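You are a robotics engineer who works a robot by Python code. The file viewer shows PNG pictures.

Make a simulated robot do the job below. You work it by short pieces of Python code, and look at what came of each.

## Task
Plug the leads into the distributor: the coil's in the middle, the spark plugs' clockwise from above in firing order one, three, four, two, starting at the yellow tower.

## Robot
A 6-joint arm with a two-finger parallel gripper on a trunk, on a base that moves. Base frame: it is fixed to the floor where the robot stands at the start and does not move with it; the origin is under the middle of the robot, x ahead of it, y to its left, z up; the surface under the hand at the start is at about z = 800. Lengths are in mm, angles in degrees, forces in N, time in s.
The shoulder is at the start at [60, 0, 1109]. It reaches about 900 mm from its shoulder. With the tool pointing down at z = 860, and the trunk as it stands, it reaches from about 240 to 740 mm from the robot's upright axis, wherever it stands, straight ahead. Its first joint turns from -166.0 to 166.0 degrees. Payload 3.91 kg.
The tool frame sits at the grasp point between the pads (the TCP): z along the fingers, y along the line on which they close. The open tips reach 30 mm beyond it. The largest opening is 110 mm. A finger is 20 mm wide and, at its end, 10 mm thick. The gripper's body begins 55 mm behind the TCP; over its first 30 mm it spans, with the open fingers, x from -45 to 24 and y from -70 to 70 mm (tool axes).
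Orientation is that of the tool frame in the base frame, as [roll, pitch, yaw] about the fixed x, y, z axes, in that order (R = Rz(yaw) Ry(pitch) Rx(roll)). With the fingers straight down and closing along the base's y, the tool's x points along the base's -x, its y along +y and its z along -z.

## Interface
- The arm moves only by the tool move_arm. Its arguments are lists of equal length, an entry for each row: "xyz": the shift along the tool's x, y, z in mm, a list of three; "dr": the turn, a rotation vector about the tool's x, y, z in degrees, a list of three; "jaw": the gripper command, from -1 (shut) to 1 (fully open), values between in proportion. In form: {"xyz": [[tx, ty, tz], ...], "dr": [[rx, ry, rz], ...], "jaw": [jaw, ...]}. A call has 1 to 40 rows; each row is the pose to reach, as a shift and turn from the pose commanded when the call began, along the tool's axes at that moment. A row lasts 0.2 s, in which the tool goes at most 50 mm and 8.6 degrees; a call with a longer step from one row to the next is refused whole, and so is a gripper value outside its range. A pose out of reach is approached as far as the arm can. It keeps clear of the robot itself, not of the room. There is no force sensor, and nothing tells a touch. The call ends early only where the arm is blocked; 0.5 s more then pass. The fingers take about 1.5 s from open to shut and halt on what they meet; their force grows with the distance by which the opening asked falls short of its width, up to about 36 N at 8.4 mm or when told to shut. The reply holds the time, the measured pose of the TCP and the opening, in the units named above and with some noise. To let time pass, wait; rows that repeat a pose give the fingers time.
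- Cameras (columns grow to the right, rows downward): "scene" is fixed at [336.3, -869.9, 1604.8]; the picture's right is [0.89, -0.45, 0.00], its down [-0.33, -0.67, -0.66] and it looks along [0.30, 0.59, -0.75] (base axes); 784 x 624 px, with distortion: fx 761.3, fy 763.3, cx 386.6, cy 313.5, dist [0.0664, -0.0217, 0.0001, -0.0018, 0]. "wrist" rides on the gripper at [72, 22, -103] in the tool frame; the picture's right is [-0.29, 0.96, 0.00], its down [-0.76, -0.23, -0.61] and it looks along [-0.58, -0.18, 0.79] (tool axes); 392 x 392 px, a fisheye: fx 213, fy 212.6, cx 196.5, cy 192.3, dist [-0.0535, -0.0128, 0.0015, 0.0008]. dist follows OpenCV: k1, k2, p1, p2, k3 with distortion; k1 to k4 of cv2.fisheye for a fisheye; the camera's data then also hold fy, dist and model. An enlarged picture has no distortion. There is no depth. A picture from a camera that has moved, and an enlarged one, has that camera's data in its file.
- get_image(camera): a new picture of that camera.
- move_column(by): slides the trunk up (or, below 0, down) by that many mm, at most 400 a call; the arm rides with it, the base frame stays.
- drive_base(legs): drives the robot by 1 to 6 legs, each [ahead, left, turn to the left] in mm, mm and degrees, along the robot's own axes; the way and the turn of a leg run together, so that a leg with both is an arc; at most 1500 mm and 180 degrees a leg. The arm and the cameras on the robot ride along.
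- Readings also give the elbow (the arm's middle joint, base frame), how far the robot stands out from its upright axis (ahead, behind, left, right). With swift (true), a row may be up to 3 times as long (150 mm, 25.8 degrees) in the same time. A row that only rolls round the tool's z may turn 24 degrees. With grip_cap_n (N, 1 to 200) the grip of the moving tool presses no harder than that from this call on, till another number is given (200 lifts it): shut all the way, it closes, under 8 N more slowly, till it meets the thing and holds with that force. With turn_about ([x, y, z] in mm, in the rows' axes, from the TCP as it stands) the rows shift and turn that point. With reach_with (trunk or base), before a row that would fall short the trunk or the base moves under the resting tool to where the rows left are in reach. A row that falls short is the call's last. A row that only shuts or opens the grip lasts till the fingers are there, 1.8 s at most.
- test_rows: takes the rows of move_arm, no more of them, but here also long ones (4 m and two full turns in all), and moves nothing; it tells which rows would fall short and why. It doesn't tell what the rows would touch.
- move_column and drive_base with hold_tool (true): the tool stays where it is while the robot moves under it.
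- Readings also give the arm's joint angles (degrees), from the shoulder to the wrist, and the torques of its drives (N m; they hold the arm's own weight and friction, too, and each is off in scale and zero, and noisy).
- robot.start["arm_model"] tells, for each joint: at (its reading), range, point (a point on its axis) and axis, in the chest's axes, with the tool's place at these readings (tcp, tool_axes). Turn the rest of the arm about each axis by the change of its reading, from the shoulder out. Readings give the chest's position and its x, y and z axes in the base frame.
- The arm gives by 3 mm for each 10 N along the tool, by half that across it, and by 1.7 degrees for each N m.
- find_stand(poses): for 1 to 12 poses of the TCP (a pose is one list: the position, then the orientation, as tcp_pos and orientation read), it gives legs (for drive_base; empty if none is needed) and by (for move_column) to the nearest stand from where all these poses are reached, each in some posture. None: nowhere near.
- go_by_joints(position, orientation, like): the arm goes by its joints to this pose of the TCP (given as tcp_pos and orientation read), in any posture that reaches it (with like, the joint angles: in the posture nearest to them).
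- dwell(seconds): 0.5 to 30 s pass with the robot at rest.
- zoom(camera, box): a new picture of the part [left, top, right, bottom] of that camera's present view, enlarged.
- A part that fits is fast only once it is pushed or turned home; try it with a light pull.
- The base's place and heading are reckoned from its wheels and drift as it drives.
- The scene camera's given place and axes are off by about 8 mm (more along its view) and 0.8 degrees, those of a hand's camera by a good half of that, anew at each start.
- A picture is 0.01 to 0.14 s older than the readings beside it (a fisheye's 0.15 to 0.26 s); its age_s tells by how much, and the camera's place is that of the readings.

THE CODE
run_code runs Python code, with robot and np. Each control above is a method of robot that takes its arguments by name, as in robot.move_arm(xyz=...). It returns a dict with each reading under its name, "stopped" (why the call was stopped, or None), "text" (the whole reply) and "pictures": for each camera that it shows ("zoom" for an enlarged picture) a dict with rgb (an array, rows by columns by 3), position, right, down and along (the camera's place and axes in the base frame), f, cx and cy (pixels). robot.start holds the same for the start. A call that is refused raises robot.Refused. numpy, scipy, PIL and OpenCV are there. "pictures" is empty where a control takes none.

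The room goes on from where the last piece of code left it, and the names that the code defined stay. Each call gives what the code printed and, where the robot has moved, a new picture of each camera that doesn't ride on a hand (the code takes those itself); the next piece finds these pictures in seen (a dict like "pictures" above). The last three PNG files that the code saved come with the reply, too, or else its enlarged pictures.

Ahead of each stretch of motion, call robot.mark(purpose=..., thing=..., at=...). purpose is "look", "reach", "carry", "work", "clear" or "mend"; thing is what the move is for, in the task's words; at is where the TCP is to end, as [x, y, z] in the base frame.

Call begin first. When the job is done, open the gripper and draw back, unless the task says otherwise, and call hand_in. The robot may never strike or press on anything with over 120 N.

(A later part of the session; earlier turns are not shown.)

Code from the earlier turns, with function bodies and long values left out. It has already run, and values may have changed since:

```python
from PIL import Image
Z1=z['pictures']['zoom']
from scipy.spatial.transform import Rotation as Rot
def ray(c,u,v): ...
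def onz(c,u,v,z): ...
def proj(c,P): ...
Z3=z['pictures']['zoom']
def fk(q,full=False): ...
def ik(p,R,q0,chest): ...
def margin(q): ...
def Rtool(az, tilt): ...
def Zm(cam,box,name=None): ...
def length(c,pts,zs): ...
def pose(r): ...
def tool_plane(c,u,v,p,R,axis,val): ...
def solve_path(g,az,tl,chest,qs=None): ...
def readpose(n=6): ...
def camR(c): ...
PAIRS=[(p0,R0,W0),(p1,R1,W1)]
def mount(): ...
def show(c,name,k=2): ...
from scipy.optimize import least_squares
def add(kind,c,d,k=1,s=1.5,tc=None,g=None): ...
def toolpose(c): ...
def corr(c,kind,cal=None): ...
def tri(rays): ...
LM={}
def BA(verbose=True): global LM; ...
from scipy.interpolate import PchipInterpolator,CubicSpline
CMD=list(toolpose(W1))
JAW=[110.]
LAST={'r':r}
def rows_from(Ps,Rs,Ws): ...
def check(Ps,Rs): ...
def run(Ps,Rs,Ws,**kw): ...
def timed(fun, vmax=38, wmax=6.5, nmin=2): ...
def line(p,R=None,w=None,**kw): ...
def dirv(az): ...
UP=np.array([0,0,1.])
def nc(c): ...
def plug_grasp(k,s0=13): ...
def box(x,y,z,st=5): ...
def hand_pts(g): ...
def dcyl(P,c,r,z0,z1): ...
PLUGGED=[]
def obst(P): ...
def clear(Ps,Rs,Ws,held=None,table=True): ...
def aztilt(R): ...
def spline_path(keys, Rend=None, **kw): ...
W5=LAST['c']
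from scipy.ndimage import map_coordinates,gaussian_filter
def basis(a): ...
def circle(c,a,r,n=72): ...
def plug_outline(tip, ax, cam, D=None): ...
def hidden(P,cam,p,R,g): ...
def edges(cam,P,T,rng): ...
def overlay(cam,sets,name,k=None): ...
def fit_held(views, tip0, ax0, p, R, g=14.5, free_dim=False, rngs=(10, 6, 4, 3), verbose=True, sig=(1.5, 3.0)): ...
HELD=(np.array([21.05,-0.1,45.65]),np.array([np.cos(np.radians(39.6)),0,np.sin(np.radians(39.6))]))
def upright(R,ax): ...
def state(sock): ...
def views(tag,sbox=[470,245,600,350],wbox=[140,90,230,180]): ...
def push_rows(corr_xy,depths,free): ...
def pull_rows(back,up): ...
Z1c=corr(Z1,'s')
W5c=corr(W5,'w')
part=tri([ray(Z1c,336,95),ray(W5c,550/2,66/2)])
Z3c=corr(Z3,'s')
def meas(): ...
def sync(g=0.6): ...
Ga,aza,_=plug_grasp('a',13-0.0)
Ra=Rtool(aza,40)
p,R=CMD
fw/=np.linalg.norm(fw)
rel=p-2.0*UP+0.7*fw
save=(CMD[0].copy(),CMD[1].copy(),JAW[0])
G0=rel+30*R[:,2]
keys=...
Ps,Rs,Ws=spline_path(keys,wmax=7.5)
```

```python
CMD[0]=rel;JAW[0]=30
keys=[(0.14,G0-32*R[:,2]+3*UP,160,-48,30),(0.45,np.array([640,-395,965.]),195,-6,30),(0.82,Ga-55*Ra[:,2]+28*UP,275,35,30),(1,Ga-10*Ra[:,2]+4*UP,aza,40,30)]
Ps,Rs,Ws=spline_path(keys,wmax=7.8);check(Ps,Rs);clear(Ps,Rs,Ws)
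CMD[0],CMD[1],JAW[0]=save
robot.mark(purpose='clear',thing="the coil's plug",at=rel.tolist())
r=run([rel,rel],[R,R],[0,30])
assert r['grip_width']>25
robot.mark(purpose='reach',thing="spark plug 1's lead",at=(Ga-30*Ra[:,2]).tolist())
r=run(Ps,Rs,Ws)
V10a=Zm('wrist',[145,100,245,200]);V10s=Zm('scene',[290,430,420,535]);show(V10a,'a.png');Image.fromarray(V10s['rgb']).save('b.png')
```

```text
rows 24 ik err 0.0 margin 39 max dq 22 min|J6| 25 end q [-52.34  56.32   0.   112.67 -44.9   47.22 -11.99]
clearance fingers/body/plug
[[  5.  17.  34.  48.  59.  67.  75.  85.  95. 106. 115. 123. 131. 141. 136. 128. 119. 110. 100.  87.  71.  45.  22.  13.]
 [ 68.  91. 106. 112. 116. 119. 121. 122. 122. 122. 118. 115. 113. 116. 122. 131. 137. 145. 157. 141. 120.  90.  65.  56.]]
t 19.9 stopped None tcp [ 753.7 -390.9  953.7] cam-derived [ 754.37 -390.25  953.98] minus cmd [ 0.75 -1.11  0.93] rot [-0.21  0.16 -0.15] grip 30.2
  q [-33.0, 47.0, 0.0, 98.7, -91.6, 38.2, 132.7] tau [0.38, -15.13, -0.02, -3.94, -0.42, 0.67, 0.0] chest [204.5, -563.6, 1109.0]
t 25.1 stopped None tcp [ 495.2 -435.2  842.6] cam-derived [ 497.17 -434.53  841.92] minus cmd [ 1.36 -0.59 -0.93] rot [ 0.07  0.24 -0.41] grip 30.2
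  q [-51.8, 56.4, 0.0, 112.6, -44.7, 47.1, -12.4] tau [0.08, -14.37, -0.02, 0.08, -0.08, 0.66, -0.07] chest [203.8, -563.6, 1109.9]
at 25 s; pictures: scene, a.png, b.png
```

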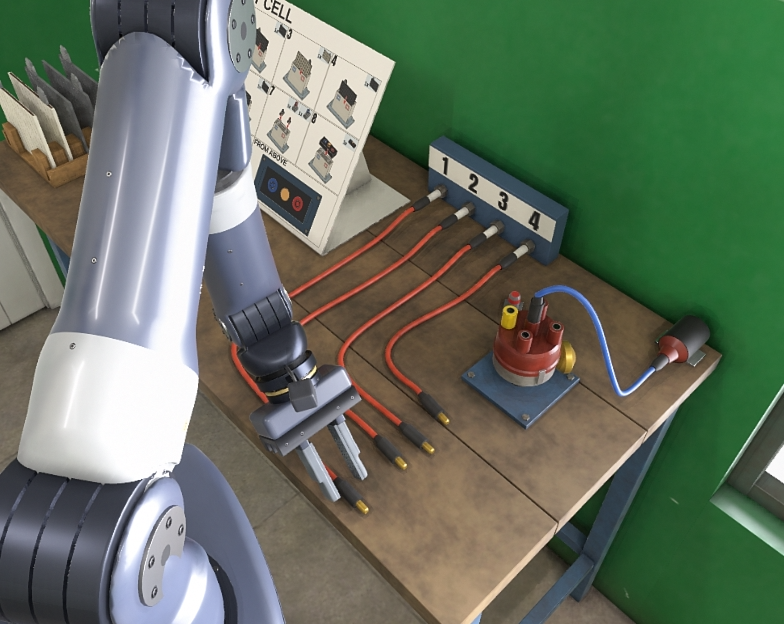

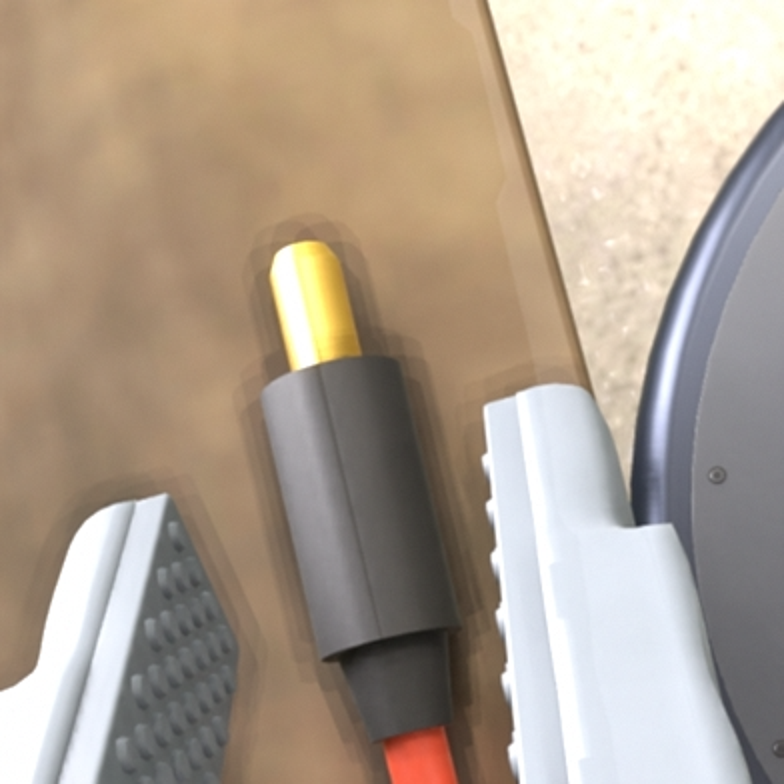

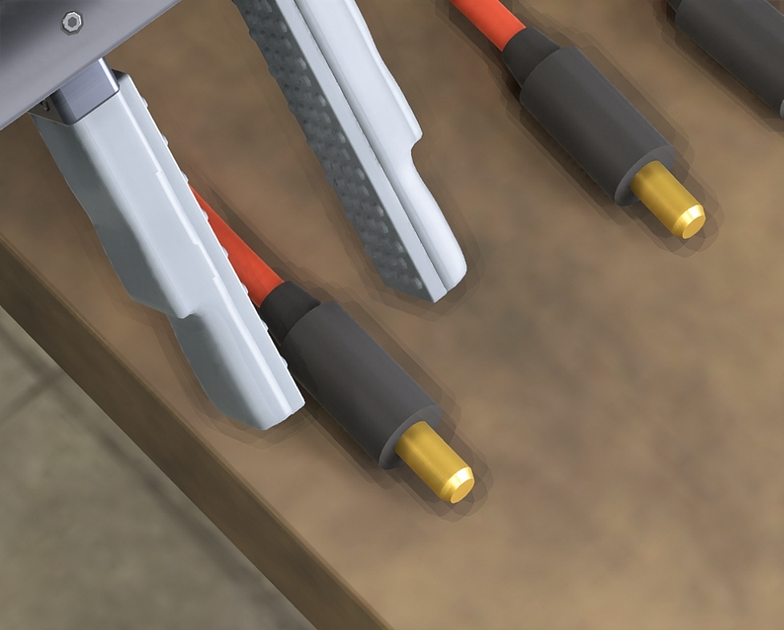

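```python
def wcam(c,p,R):
    t,Rm=MOUNT;c2=dict(c);c2['position']=p+R@t;Q=R@Rm;c2['right'],c2['down'],c2['along']=Q[:,0],Q[:,1],Q[:,2];return corr(c2,'w')
MOUNT=mount();print(MOUNT[0])
def prep(c):
    if '_L' not in c: c['_L']=gaussian_filter(np.sqrt(c['rgb'].astype(float)+4),(0.8,0.8,0))
def fit_lying(cw,cs,tip0,az0,g,zc=808.2,rngs=(14,8,5,3),draw=True):
    p0_,R0_=meas();prep(cw);prep(cs);sc=corr(cs,'s')
    x=np.r_[np.zeros(6),tip0[:2],zc,az0,0.]
    def un(x):
        R=Rot.from_rotvec(np.radians(x[3:6])).as_matrix()@R0_;p=p0_+x[:3]
        return p,R,x[6:9],dirv(x[9])*np.cos(np.radians(x[10]))+UP*np.sin(np.radians(x[10]))
    for rng in rngs:
        p,R,tip,ax=un(x);data=[]
        for c in(wcam(cw,p,R),sc):
            P,T,tag=plug_outline(tip,ax,c);E,n,ok=edges(c,P,T,rng);ok&=~hidden(P,c,p,R,g);data.append((E,n,ok))
        def res(x):
            p,R,tip,ax=un(x);out=[x[:3]/0.6,x[3:6]/0.12,[(x[8]-zc)/0.3,x[10]/0.5]]
            for c,(E,n,ok),w in zip((wcam(cw,p,R),sc),data,(1.5,3)):
                P,T,tag=plug_outline(tip,ax,c);out.append((((proj(c,P)-E)*n).sum(1))[ok]/w)
            return np.concatenate(out)
        s=least_squares(res,x,loss='cauchy',f_scale=1.2);x=s.x
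    p,R,tip,ax=un(x);print('dpose',x[:6],'tip',tip,'az',x[9],'pitch',x[10],[d[2].sum() for d in data])
    if draw:
        for c,nm in((wcam(cw,p,R),'a.png'),(sc,'b.png')):
            P,T,tag=plug_outline(tip,ax,c);F=np.array([[a*9.65,b*(g/2+.6),29.7] for a in(1,-1) for b in(1,-1)])@R.T+p
            overlay(c,[(P,(0,255,0)),(F,(255,0,255))],nm)
    return p,R,tip,x[9]
pf,Rf,tipa,aza=fit_lying(V10a,V10s,LM['pa'],aza,30.2)
```

```text
[  71.83   22.65 -102.61]
dpose [-1.74  1.23  3.47  0.01  0.01  0.02] tip [ 510.64 -484.47  808.21] az 285.9513201585595 pitch 0.2770557905925518 [np.int64(73), np.int64(69)]
at 25 s; pictures: a.png, b.png
```

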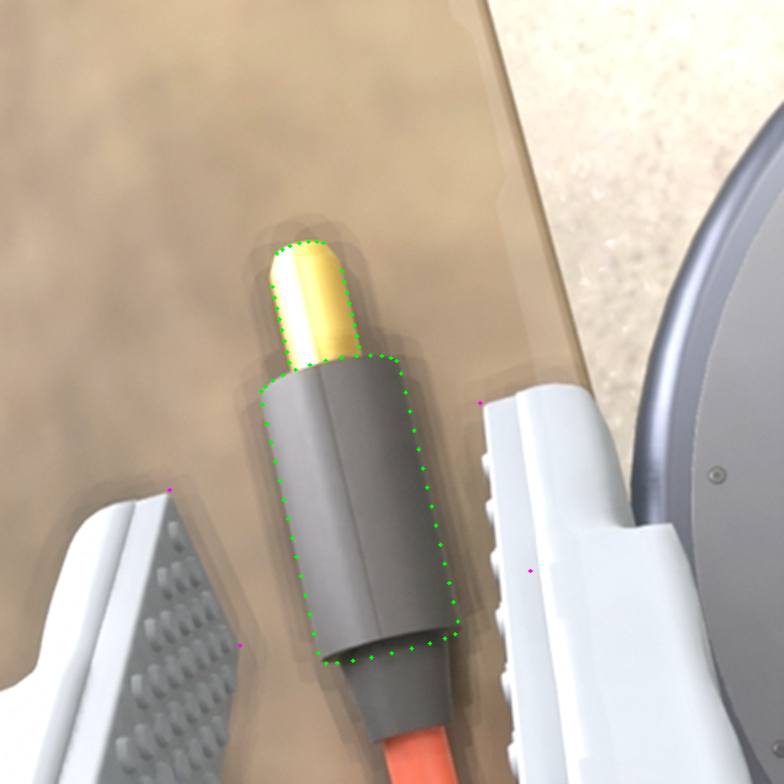

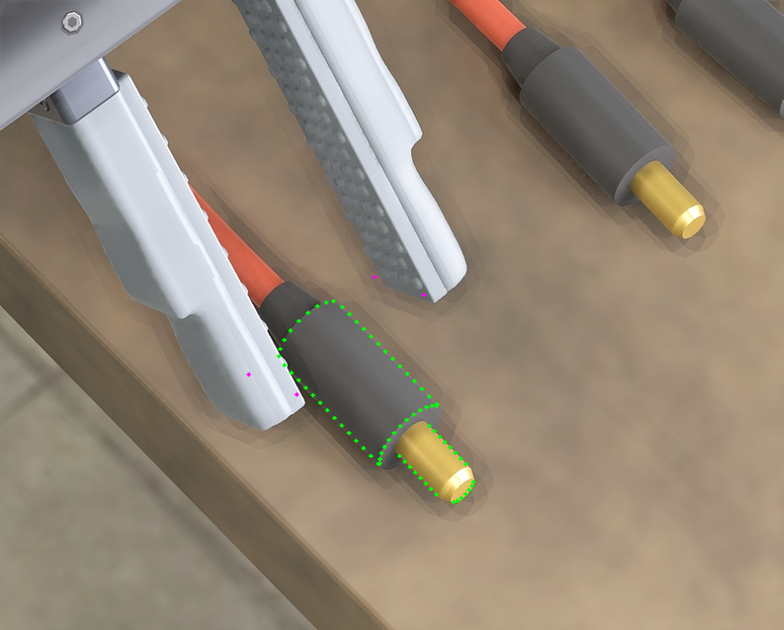

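```python
_all=list(PAIRS);PAIRS[:]=_all[:6];MOUNT=mount();PAIRS[:]=_all
def mount(): return MOUNT
def ease(Ps,Rs,Ws,f=0.12):
    # a short last step, so that the hand glides to rest
    pa=Ps[-2] if len(Ps)>1 else CMD[0];Ra_=Rs[-2] if len(Rs)>1 else CMD[1]
    rv=Rot.from_matrix(Ra_@Rs[-1].T).as_rotvec()
    return Ps[:-1]+[Ps[-1]+f*(pa-Ps[-1]),Ps[-1]],Rs[:-1]+[Rot.from_rotvec(rv*f).as_matrix()@Rs[-1],Rs[-1]],Ws+[Ws[-1]]
sync(0.7)
Ga=tipa-27.5*dirv(aza);Ga[2]=808.7;Ra=Rtool(aza,40)
Ps,Rs,Ws=line(Ga-30*Ra[:,2],Ra,vmax=10);print(len(Ps))
r=run(Ps+[Ps[-1]],Rs+[Rs[-1]],Ws+[0])
V11a=Zm('wrist',[150,118,230,198]);V11s=Zm('scene',[290,430,420,535])
def held_now(cw,cs,H,draw=True):
    p,R=meas();prep(cw);prep(cs);c=dict(cw);t,Rm=MOUNT;c['position']=p+R@t;Q=R@Rm;c['right'],c['down'],c['along']=Q[:,0],Q[:,1],Q[:,2]
    tip,ax,D,cams,data=fit_held([(c,'w')],*H,p,R,rngs=(16,10,6,4,3))
    if draw:
        for cc,nm in((cams[0],'a.png'),(corr(cs,'s'),'b.png')):
            P,T,tag=plug_outline(p+R@tip,R@ax,cc);overlay(cc,[(P[~hidden(P,cc,p,R,14.5)],(0,255,0))],nm)
    print('tip world',p+R@tip,'axis',100*R@ax);return tip,ax
H1=held_now(V11a,V11s,(np.array([21,0,47.]),HELD[1]))
```

```text
4
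t 26.8 stopped None tcp [ 498.  -438.8  830.5] cam-derived [ 498.53 -436.86  832.91] minus cmd [0.74 2.63 1.23] rot [-0.17 -0.18 -0.2 ] grip 14.6
  q [-51.4, 58.5, 0.0, 112.1, -46.2, 46.3, -10.3] tau [0.13, -14.04, -0.11, 0.31, -0.09, 0.77, -0.06] chest [203.8, -563.6, 1109.9]
held [21.32 -0.21 48.93 39.62 -0.36] sd [0.16 0.1  0.35 0.44 0.28] n [np.int64(44)] rms 0.2125744057305378
tip world [ 511.47 -483.86  808.14] axis [ 27.67 -96.09   1.12]
at 27 s; pictures: scene, a.png, b.png
```

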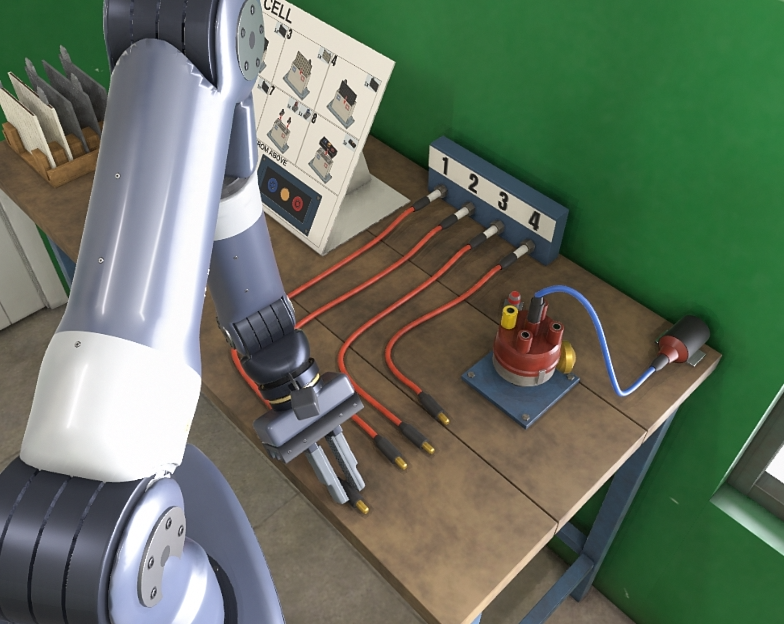

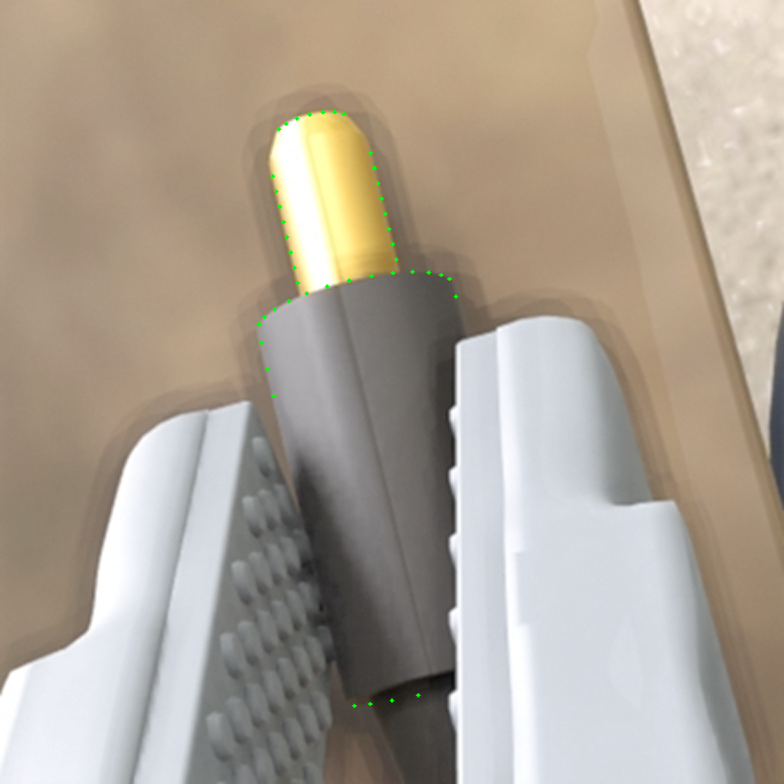

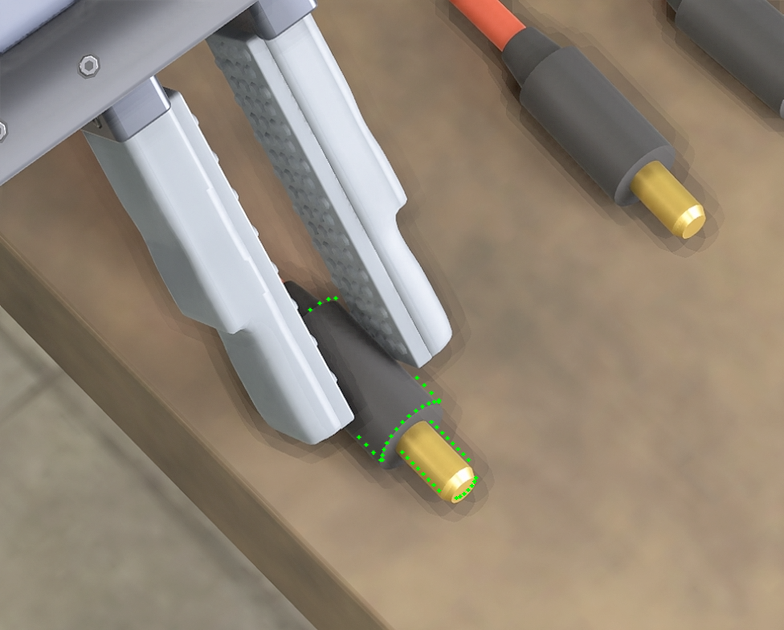

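```python
HELD=(np.array([21.3,-0.15,48.5]),H1[1]*[1,0,1]/np.linalg.norm(H1[1]*[1,0,1]))
def hover(sock,az,h):
    ang=np.degrees(np.arctan2(HELD[1][2],HELD[1][0]));R=Rtool(az,ang-90);p=LM[sock]+h*UP-R@HELD[0];return p,R,p+30*R[:,2],ang-90
G0=CMD[0]+30*CMD[1][:,2]
ph,Rh,Gh,th=hover('Y',172,6)
keys=[(0.13,G0+[2,10,40],281,35,0),(0.5,np.array([615,-405,945.]),215,2,0),(0.86,Gh+[-18,0,17],176,-42,0),(1,Gh,172,th,0)]
Ps,Rs,Ws=ease(*spline_path(keys,wmax=7.5));check(Ps,Rs);clear(Ps,Rs,Ws,HELD)
```

```text
rows 24 ik err 0.0 margin 36 max dq 27 min|J6| 19 end q [ -33.88   41.37    0.    105.04 -103.07   32.3   135.67]
clearance fingers/body/plug
[[ 12.  35.  58.  72.  83.  94. 103. 112. 120. 128. 119. 110. 101.  93.  84.  75.  68.  60.  47.  35.  24.  13.  10.  10.]
 [ 56.  83. 111. 129. 133. 122. 115. 110. 105. 100.  98. 100. 104. 108. 112. 114. 116. 116. 116. 114. 108.  96.  91.  90.]
 [ 10.  32.  53.  65.  76.  85.  92.  99. 106. 112. 117. 112. 103.  96.  88.  78.  67.  57.  44.  30.  19.   9.   3.   2.]]
at 27 s; pictures: none, as the robot has not moved
```

```python
keys=[(0.13,G0+[2,10,40],279,36,0),(0.5,np.array([615,-405,945.]),203,3,0),(0.86,Gh+[-18,0,17],173,-41,0),(1,Gh,172,th,0)]
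Ps,Rs,Ws=ease(*spline_path(keys,wmax=7.5));check(Ps,Rs)
robot.mark(purpose='carry',thing="spark plug 1's lead to the yellow tower",at=(ph-21*UP).tolist())
r=run(Ps,Rs,Ws);state('Y')
V12a,V12s=views('Y',sbox=[450,240,580,345])
show(LAST['c'],'c.png')
```

```text
rows 24 ik err 0.0 margin 36 max dq 24 min|J6| 24 end q [ -33.88   41.37    0.    105.04 -103.07   32.3   135.67]
t 31.9 stopped None tcp [ 732.2 -370.1  975.6] cam-derived [ 732.54 -369.    977.  ] minus cmd [-0.    1.94  1.41] rot [-0.1  -0.28 -0.03] grip 14.6
  q [-34.0, 41.3, 0.0, 105.2, -103.5, 32.5, 136.2] tau [0.12, -14.78, -0.06, -3.93, -0.27, 0.66, 0.04] chest [204.1, -563.8, 1109.9]
tip - socket [0.22 1.84 7.53] axis [   0.48   -0.18 -100.  ]
at 32 s; pictures: scene, a.png, b.png, c.png
```

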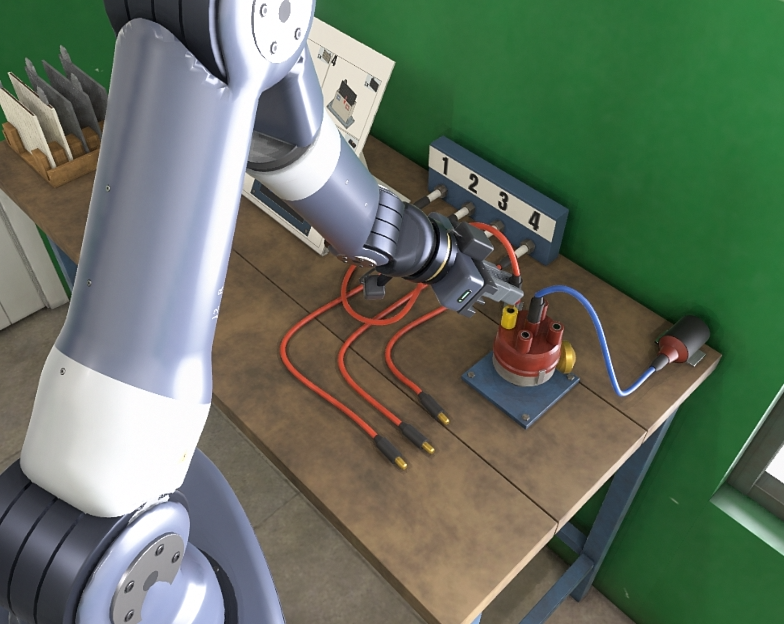

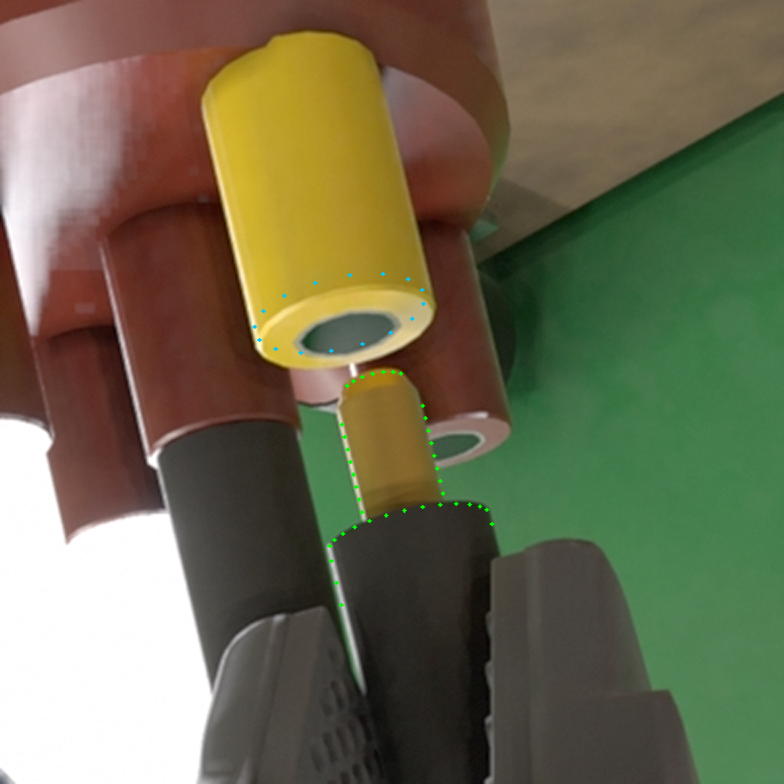

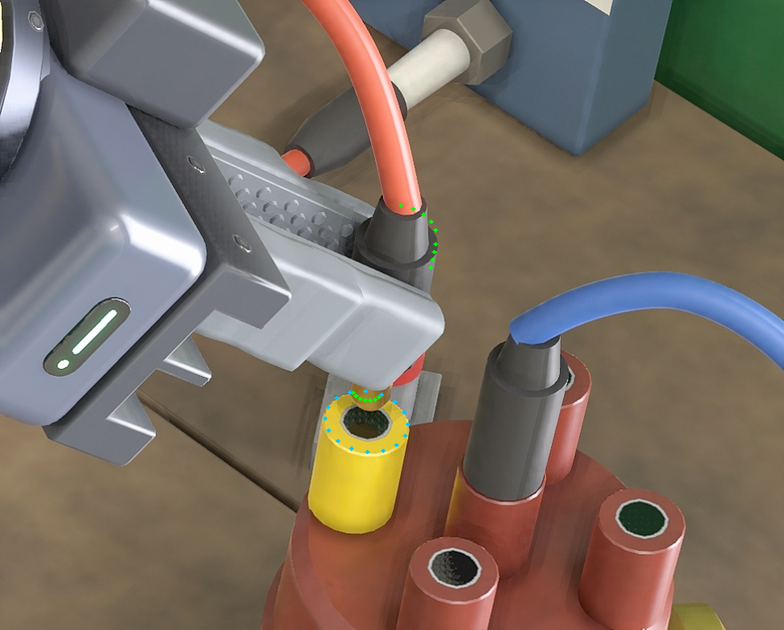

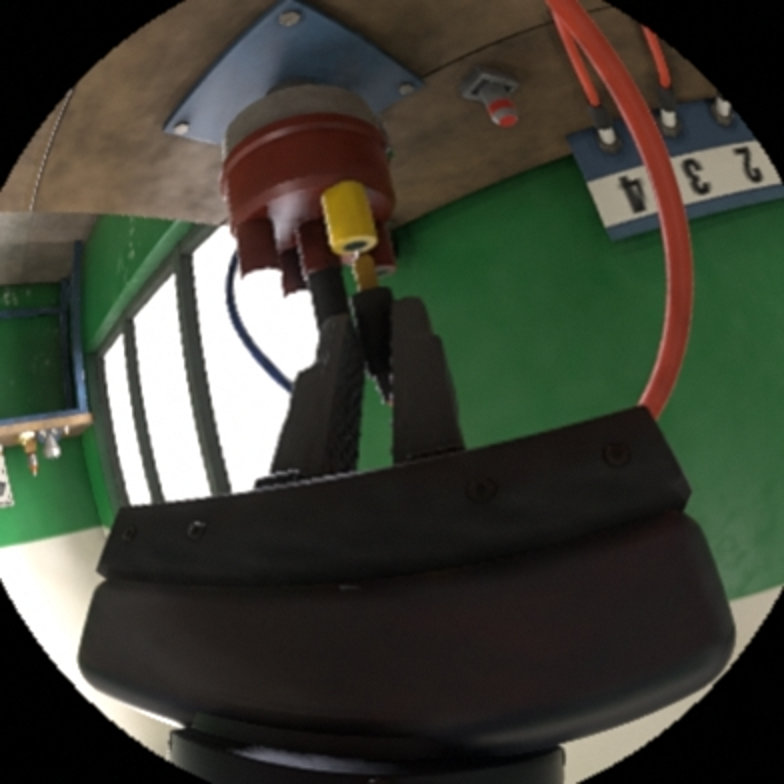

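```python
def tower_outline(c0,cam):
    o=np.array(cam['position']);v=c0-o;v[2]=0;dist=np.linalg.norm(v);v/=dist;u=np.cross(UP,v);P=[];T=[]
    for a in np.radians(np.arange(0,360,15)):
        P.append(c0+8.35*(u*np.sin(a)-v*np.cos(a)));T.append(u*np.cos(a)+v*np.sin(a))
    for sg in(1,-1):
        for h in np.linspace(2,20,7):
            k=RT/dist;P.append(c0-h*UP+RT*(sg*u*np.sqrt(1-k*k)-v*k));T.append(UP)
    return np.array(P),np.array(T)
RT=8.6
def blocked(P,cam,skip):
    o=np.array(cam['position']);h=np.zeros(len(P),bool)
    for k in('C','Y','T2','T3','T4'):
        if k==skip:continue
        top=LM[k][2]+(42 if k in PLUGGED else 0)
        for s in np.arange(3,70,1.5):
            Q=P+s*(o-P)/np.linalg.norm(o-P,axis=1)[:,None];h|=dcyl(Q,LM[k],9.3,880,top+.5)<0
    return h
def fit_sock(cw,cs,sock,uv_w=None,uv_s=None,use_scene=True,rngs=(6,4,3)):
    global HELD
    p0_,R0_=meas();prep(cw);prep(cs);sc=corr(cs,'s');a0=np.degrees(np.arctan2(HELD[1][2],HELD[1][0]))
    x=np.r_[np.zeros(6),HELD[0],a0,0.];x0=x.copy()
    def un(x):
        R=Rot.from_rotvec(np.radians(x[3:6])).as_matrix()@R0_;a,b=np.radians(x[9:11])
        return p0_+x[:3],R,x[6:9],np.array([np.cos(a)*np.cos(b),np.sin(b),np.sin(a)*np.cos(b)])
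    def base(x):
        p,R,tip,ax=un(x);out=[x[:3]/0.9,x[3:6]/0.15,(x[6:9]-x0[6:9])/[1,.4,1],[(x[9]-a0)/1.5,x[10]/0.7]]
        if uv_w is not None: out.append((proj(wcam(cw,p,R),LM[sock])[0]-(np.array(uv_w)+.5)/2+.5)/1.0)
        if uv_s is not None: out.append((proj(sc,p+R@tip)[0]-np.array(uv_s))/2.0)
        return out
    x=least_squares(lambda x:np.concatenate(base(x)),x).x
    for rng in rngs:
        p,R,tip,ax=un(x);wc=wcam(cw,p,R)
        P,T,_=plug_outline(p+R@tip,R@ax,wc);d1=list(edges(wc,P,T,rng));d1[2]&=~hidden(P,wc,p,R,14.5)&~blocked(P,wc,sock)
        P,T=tower_outline(LM[sock],wc);d2=list(edges(wc,P,T,rng));d2[2]&=~blocked(P,wc,sock)
        P,T,_=plug_outline(p+R@tip,R@ax,sc);d3=list(edges(sc,P,T,rng));d3[2]&=~hidden(P,sc,p,R,14.5)&~blocked(P,sc,sock)&use_scene
        def res(x):
            p,R,tip,ax=un(x);wc=wcam(cw,p,R);out=base(x)
            for c,P,(E,n,ok),w in((wc,plug_outline(p+R@tip,R@ax,wc)[0],d1,1.5),(wc,tower_outline(LM[sock],wc)[0],d2,1.5),(sc,plug_outline(p+R@tip,R@ax,sc)[0],d3,2)):
                out.append((((proj(c,P)-E)*n).sum(1))[ok]/w)
            return np.concatenate(out)
        s=least_squares(res,x,loss='soft_l1',f_scale=1);x=s.x
    p,R,tip,ax=un(x);wc=wcam(cw,p,R);HELD=(tip.copy(),ax)
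    print('dpose',x[:6],'held',x[6:],'n',d1[2].sum(),d2[2].sum(),d3[2].sum());print('tip - socket',p+R@tip-LM[sock],'axis',100*R@ax,'pose - cmd',p-CMD[0])
    P=plug_outline(p+R@tip,R@ax,wc)[0];drop=np.array([p+R@tip-UP*h for h in np.arange(0,(p+R@tip-LM[sock])[2]+.01,1)]+[p+R@tip-UP*(p+R@tip-LM[sock])[2]])
    overlay(wc,[(P[~hidden(P,wc,p,R,14.5)],(0,255,0)),(tower_outline(LM[sock],wc)[0],(0,200,255)),(drop,(255,0,255))],'a.png')
    P=plug_outline(p+R@tip,R@ax,sc)[0]
    overlay(sc,[(P[~hidden(P,sc,p,R,14.5)],(0,255,0)),(tower_outline(LM[sock],sc)[0],(0,200,255)),(drop,(255,0,255))],'b.png')
    return p,R,p+R@tip-LM[sock]
pf,Rf,off=fit_sock(V12a,V12s,'Y',uv_w=(348,332),uv_s=(369,401))
```

```text
dpose [ 1.74 -0.3  -1.48 -0.05  0.04 -0.  ] held [21.95 -0.26 47.59 39.77 -1.01] n 40 38 14
tip - socket [0.58 1.08 5.38] axis [  0.3   -1.91 -99.98] pose - cmd [ 1.57  1.09 -0.77]
at 32 s; pictures: a.png, b.png
```

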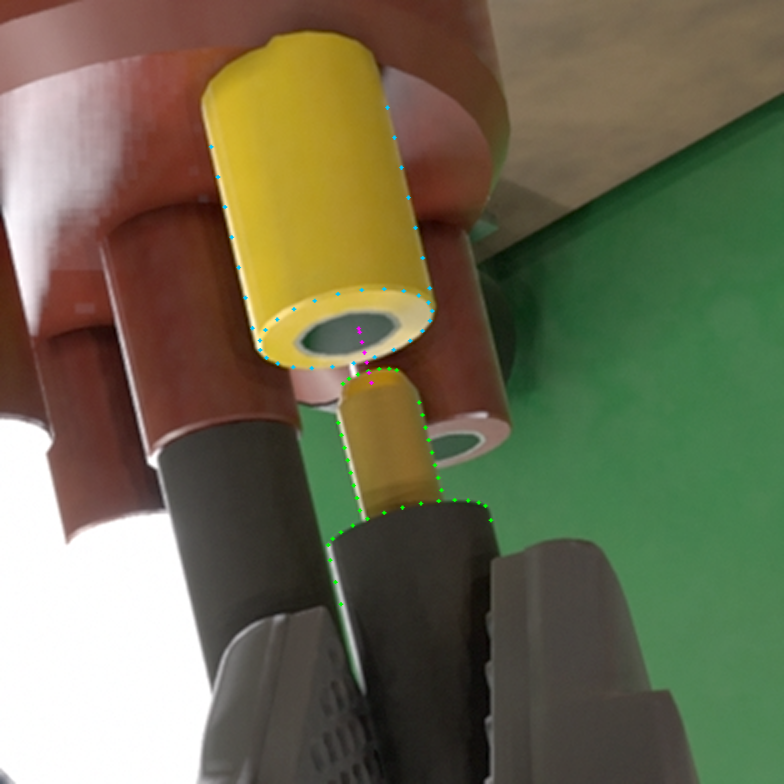

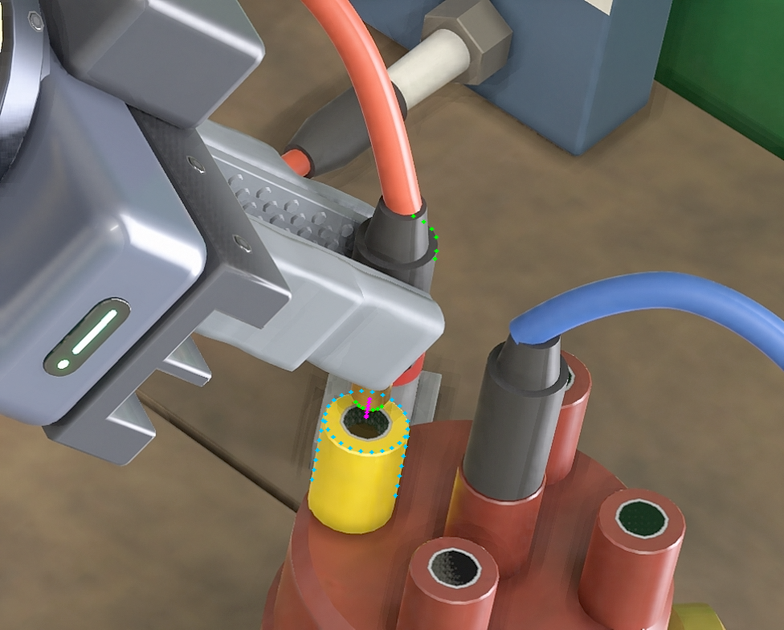

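```python
def insert(sock,off,over=6.5):
    tau0=np.array(LAST['r']['joint torques']);h=off[2]
    Ps,Rs,Ws=push_rows(-off[:2],[max(h-3.5,0.5),h-0.5,h+3,h+7],99)
    Ps[0][:2]-=-0.2*off[:2]*0
    r=run(Ps,Rs,Ws);dt=np.array(r['joint torques'])-tau0;print('dtau',dt)
    if dt[1]>4.5: print('RESISTANCE');return r
    free=14.7-7
    r=run(*push_rows([0,0],[4,free,free+over*0.5,free+over*0.9,free+over],free));print('dtau',np.array(r['joint torques'])-tau0)
    LAST['tau0']=tau0
    return r
robot.mark(purpose='work',thing="push spark plug 1's plug home in the yellow tower",at=(pf-20*UP).tolist())
r=insert('Y',off);state('Y')
V13a,V13s=views('Y',sbox=[450,240,580,345],wbox=[155,115,220,180])
```

```text
t 33.3 stopped None tcp [ 730.4 -370.8  963.7] cam-derived [ 732.3  -370.5   964.99] minus cmd [0.33 1.52 1.77] rot [-0.23 -0.37 -0.11] grip 14.6
  q [-34.1, 43.0, 0.0, 105.2, -105.6, 33.3, 138.8] tau [-0.92, -12.71, 0.03, -4.04, -0.15, 0.05, 0.08] chest [203.7, -564.0, 1110.0]
dtau [-1.04  2.07  0.09 -0.11  0.12 -0.61  0.04]
t 34.6 stopped None tcp [ 730.8 -370.3  954.4] cam-derived [ 731.17 -370.85  955.46] minus cmd [-3.05  1.49  6.44] rot [-0.3  -0.71 -0.08] grip 14.6
  q [-34.1, 44.7, 0.0, 105.1, -108.4, 33.9, 142.0] tau [0.5, -8.43, -0.02, -2.29, 0.02, -0.89, 0.04] chest [202.2, -564.1, 1109.3]
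dtau [ 0.38  6.35  0.04  1.64  0.29 -1.55  0.  ]
tip - socket [ -1.91  -0.14 -13.76] axis [  1.26  -2.3  -99.97]
at 35 s; pictures: scene, a.png, b.png
```

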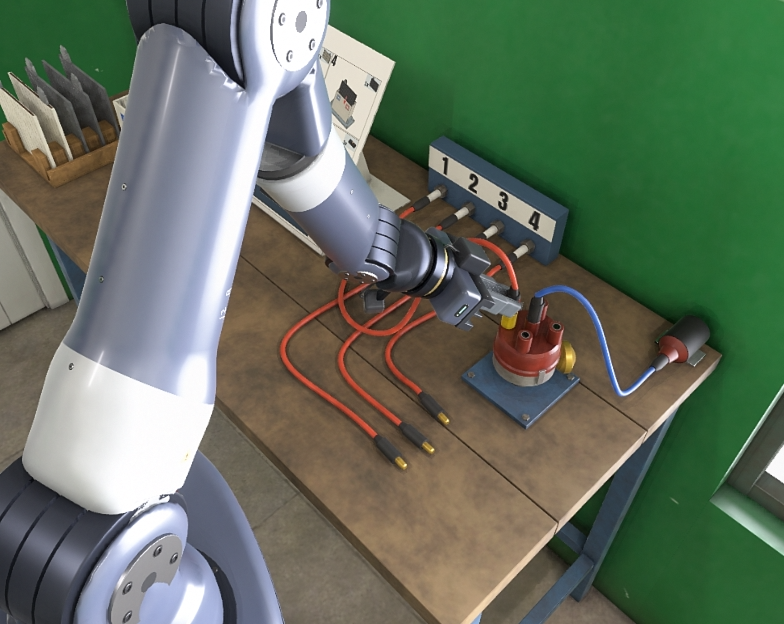

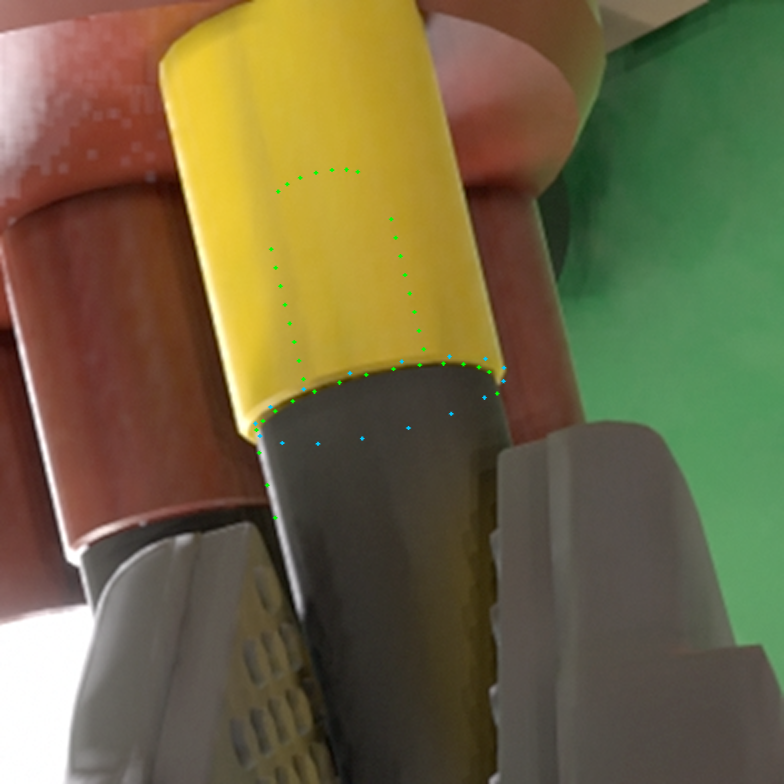

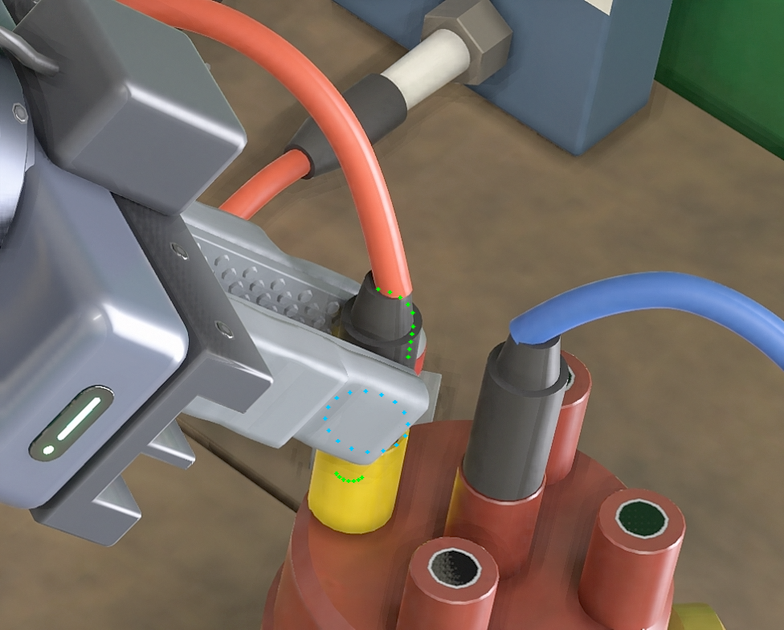

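```python
robot.mark(purpose='work',thing="try spark plug 1's plug with a light pull",at=meas()[0].tolist())
r=run(*pull_rows(5.5,3));print('dtau',np.array(r['joint torques'])-LAST['tau0']);state('Y')
V14a,V14s=views('Y',sbox=[450,240,580,345],wbox=[155,115,220,180])
show(LAST['c'],'c.png')
```

```text
t 35.5 stopped None tcp [ 731.2 -370.4  954.7] cam-derived [ 731.48 -371.63  956.1 ] minus cmd [ 0.21  0.29 -1.42] rot [-0.16 -0.16 -0.08] grip 14.6
  q [-34.0, 44.2, 0.0, 105.2, -107.2, 33.2, 140.8] tau [-0.19, -17.59, 0.13, -5.48, -0.5, 1.23, -0.05] chest [206.1, -564.0, 1108.4]
dtau [-0.31 -2.81  0.19 -1.55 -0.23  0.57 -0.09]
tip - socket [ -2.05  -0.81 -13.34] axis [  0.3   -2.05 -99.98]
at 36 s; pictures: scene, a.png, b.png, c.png
```

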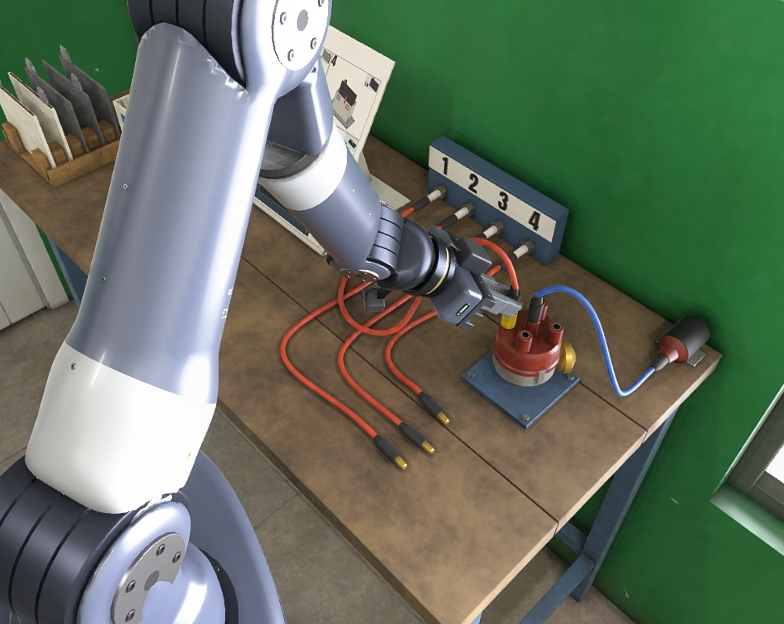

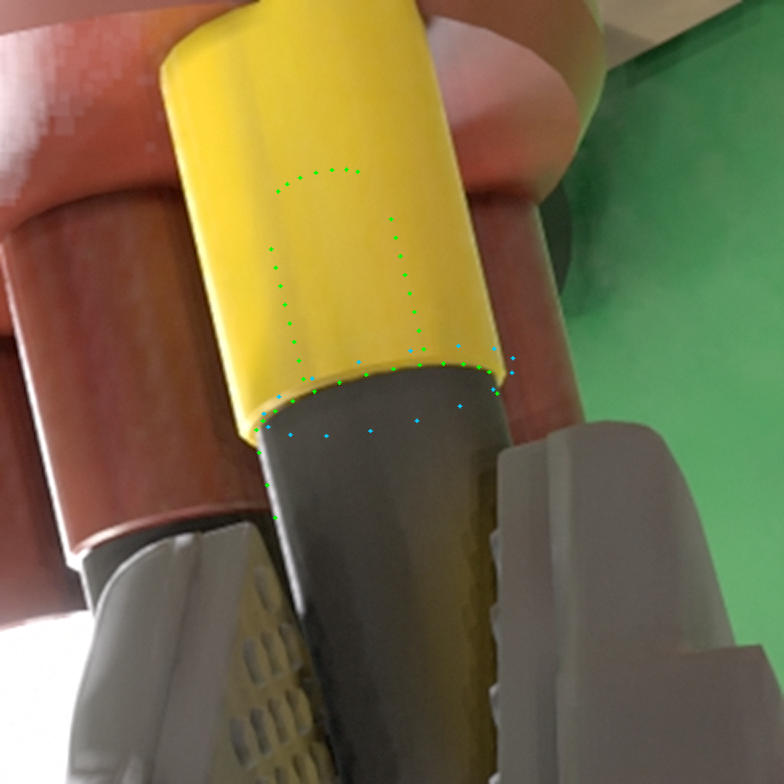

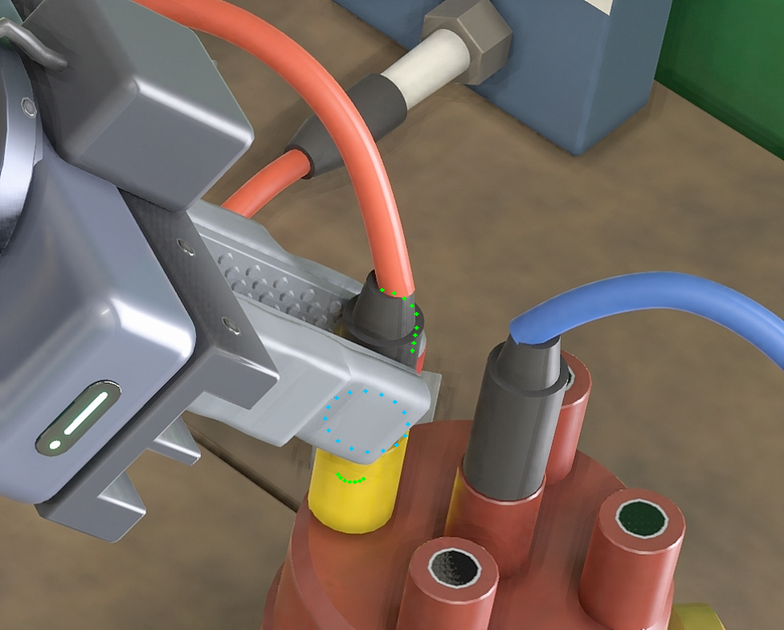

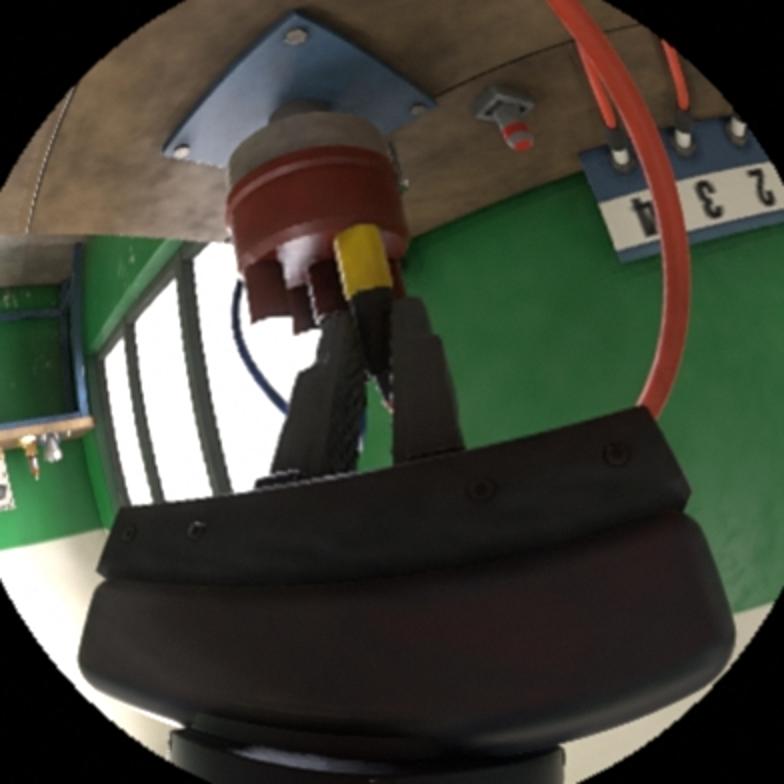

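```python
PLUGGED.append('Y')
Sx=Zm('scene',[270,190,570,430],'a.png')
Sb=Zm('scene',[500,250,700,410],'b.png')
Wx=LAST['c'];pm,Rm=meas();Wc=wcam(Wx,pm,Rm);Sxc=corr(Sx,'s')
# epipolar lines of a few points of lead 1 (hand picture) drawn into the scene picture
sets=[]
for (u,v),col in zip([(655,410),(678,300),(665,200),(625,90),(568,5)],[(255,255,0),(0,255,0),(0,255,255),(255,0,255),(255,255,255)]):
    o,d=ray(Wc,u/2,v/2);sets.append((np.array([o+d*t for t in range(60,260,10)]),col));print((u,v),o+d*100,o+d*150,o+d*200)
overlay(Sxc,sets,'a.png')
```

```text
(655, 410) [ 707.84 -299.21  978.58] [ 755.36 -285.52  985.95] [ 802.88 -271.83  993.32]
(678, 300) [ 704.66 -287.89  955.96] [ 750.6  -268.54  952.01] [ 796.53 -249.19  948.07]
(665, 200) [ 698.58 -284.53  934.31] [ 741.47 -263.5   919.54] [ 784.36 -242.47  904.77]
(625, 90) [ 686.7  -285.42  910.53] [ 723.65 -264.83  883.87] [ 760.61 -244.24  857.22]
(568, 5) [ 672.76 -290.48  892.43] [ 702.75 -272.43  856.72] [ 732.73 -254.38  821.02]
at 36 s; pictures: b.png, a.png
```

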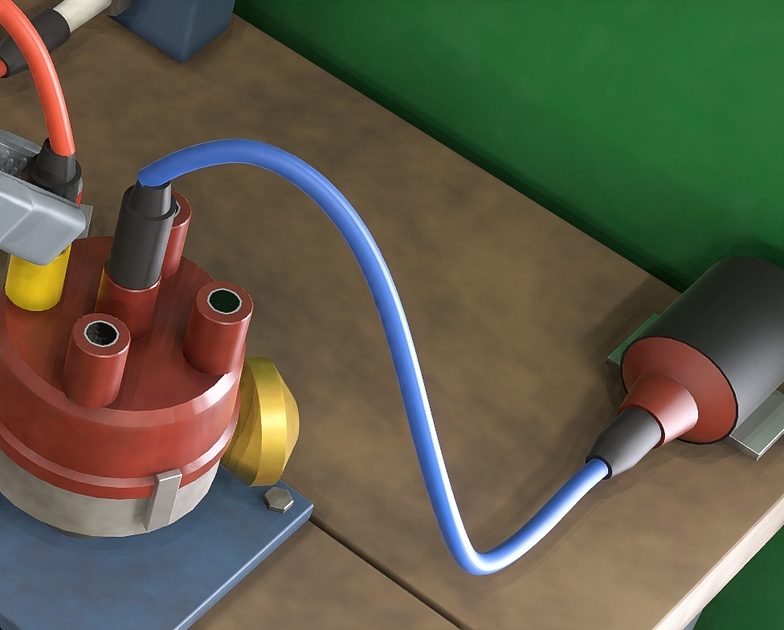

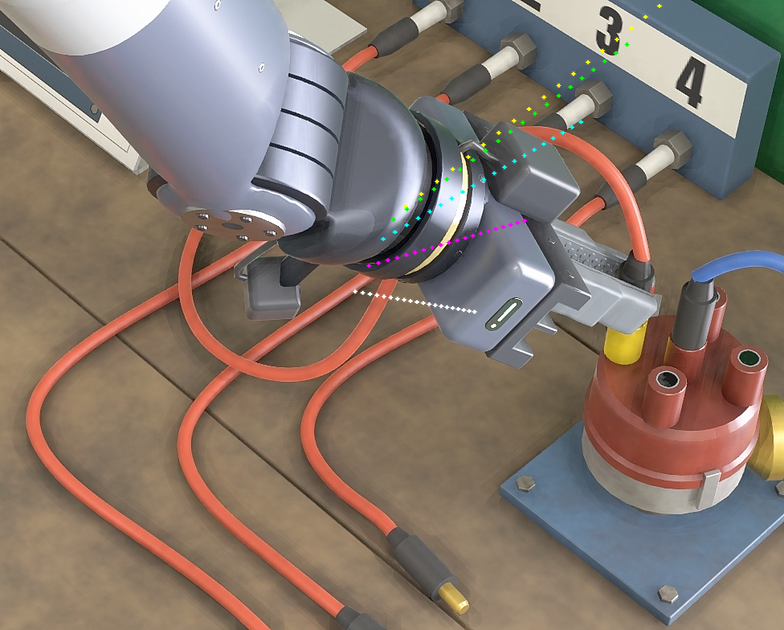

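```python
Sbc=corr(Sb,'s')
bl=np.array([(145,180),(175,162),(210,152),(245,150),(280,159),(315,183),(345,218),(372,265),(393,325),(410,390),(428,460),(447,520),(465,555),(482,564),(510,553),(550,515),(598,466)],float)
cs=CubicSpline(np.arange(len(bl)),bl);blf=cs(np.linspace(0,len(bl)-1,400))
Wz=Zm('wrist',[100,125,200,235]);show(Wz,'b.png')
Wzc=wcam(Wz,pm,Rm)
rgb=Wz['rgb'].astype(int);m=(rgb[:,:,2]>rgb[:,:,0]+20)&(rgb[:,:,2]>rgb[:,:,1]+10)&(rgb[:,:,0]<120)
SR=[ray(Sbc,*q) for q in blf];BL=[]
for v in range(0,392,20):
    us=np.where(m[v])[0]
    if len(us)<4:continue
    r1=ray(Wzc,np.median(us),v)
    ds=np.array([abs((r2[0]-r1[0])@np.cross(r1[1],r2[1]))/np.linalg.norm(np.cross(r1[1],r2[1])) for r2 in SR]);j=ds.argmin()
    P=tri([r1,SR[j]]);d=P-LM['C'];print(v,np.median(us),len(us),j,round(ds[j],1),P,'r %.0f az %.0f'%(np.hypot(*d[:2]),np.degrees(np.arctan2(d[1],d[0]))));BL.append(P)
print(onz(Sbc,482,564,806))
```

```text
80 100.5 14 336 0.0 [ 847.28 -502.92  858.43] r 129 az -55
100 97.5 14 347 0.1 [ 847.3  -506.43  866.16] r 132 az -56
120 96.5 14 274 0.1 [ 829.16 -495.01  881.01] r 112 az -60
140 98.5 14 364 0.1 [ 848.36 -510.97  882.24] r 136 az -57
160 103.0 15 257 0.1 [ 822.54 -490.74  898.97] r 105 az -62
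180 110.5 16 248 0.0 [ 820.12 -487.36  907.87] r 101 az -63
200 120.0 15 393 0.1 [ 857.73 -513.83  907.47] r 144 az -54
220 133.0 17 229 0.1 [ 816.75 -478.84  925.29] r 92 az -62
240 148.0 17 218 0.2 [ 815.66 -473.59  933.93] r 87 az -61
260 165.5 18 205 0.1 [ 814.75 -467.41  942.7 ] r 81 az -60
280 184.0 17 192 0.0 [ 813.78 -461.11  951.19] r 75 az -58
300 317.5 6 100 0.0 [ 807.97 -411.01  967.91] r 37 az -22
320 316.5 6 45 0.0 [ 785.3  -402.82  972.82] r 13 az -25
340 313.5 4 62 1.5 [ 789.37 -407.51  977.94] r 19 az -33
[ 878.82 -476.61  806.  ]
at 36 s; pictures: b.png
```

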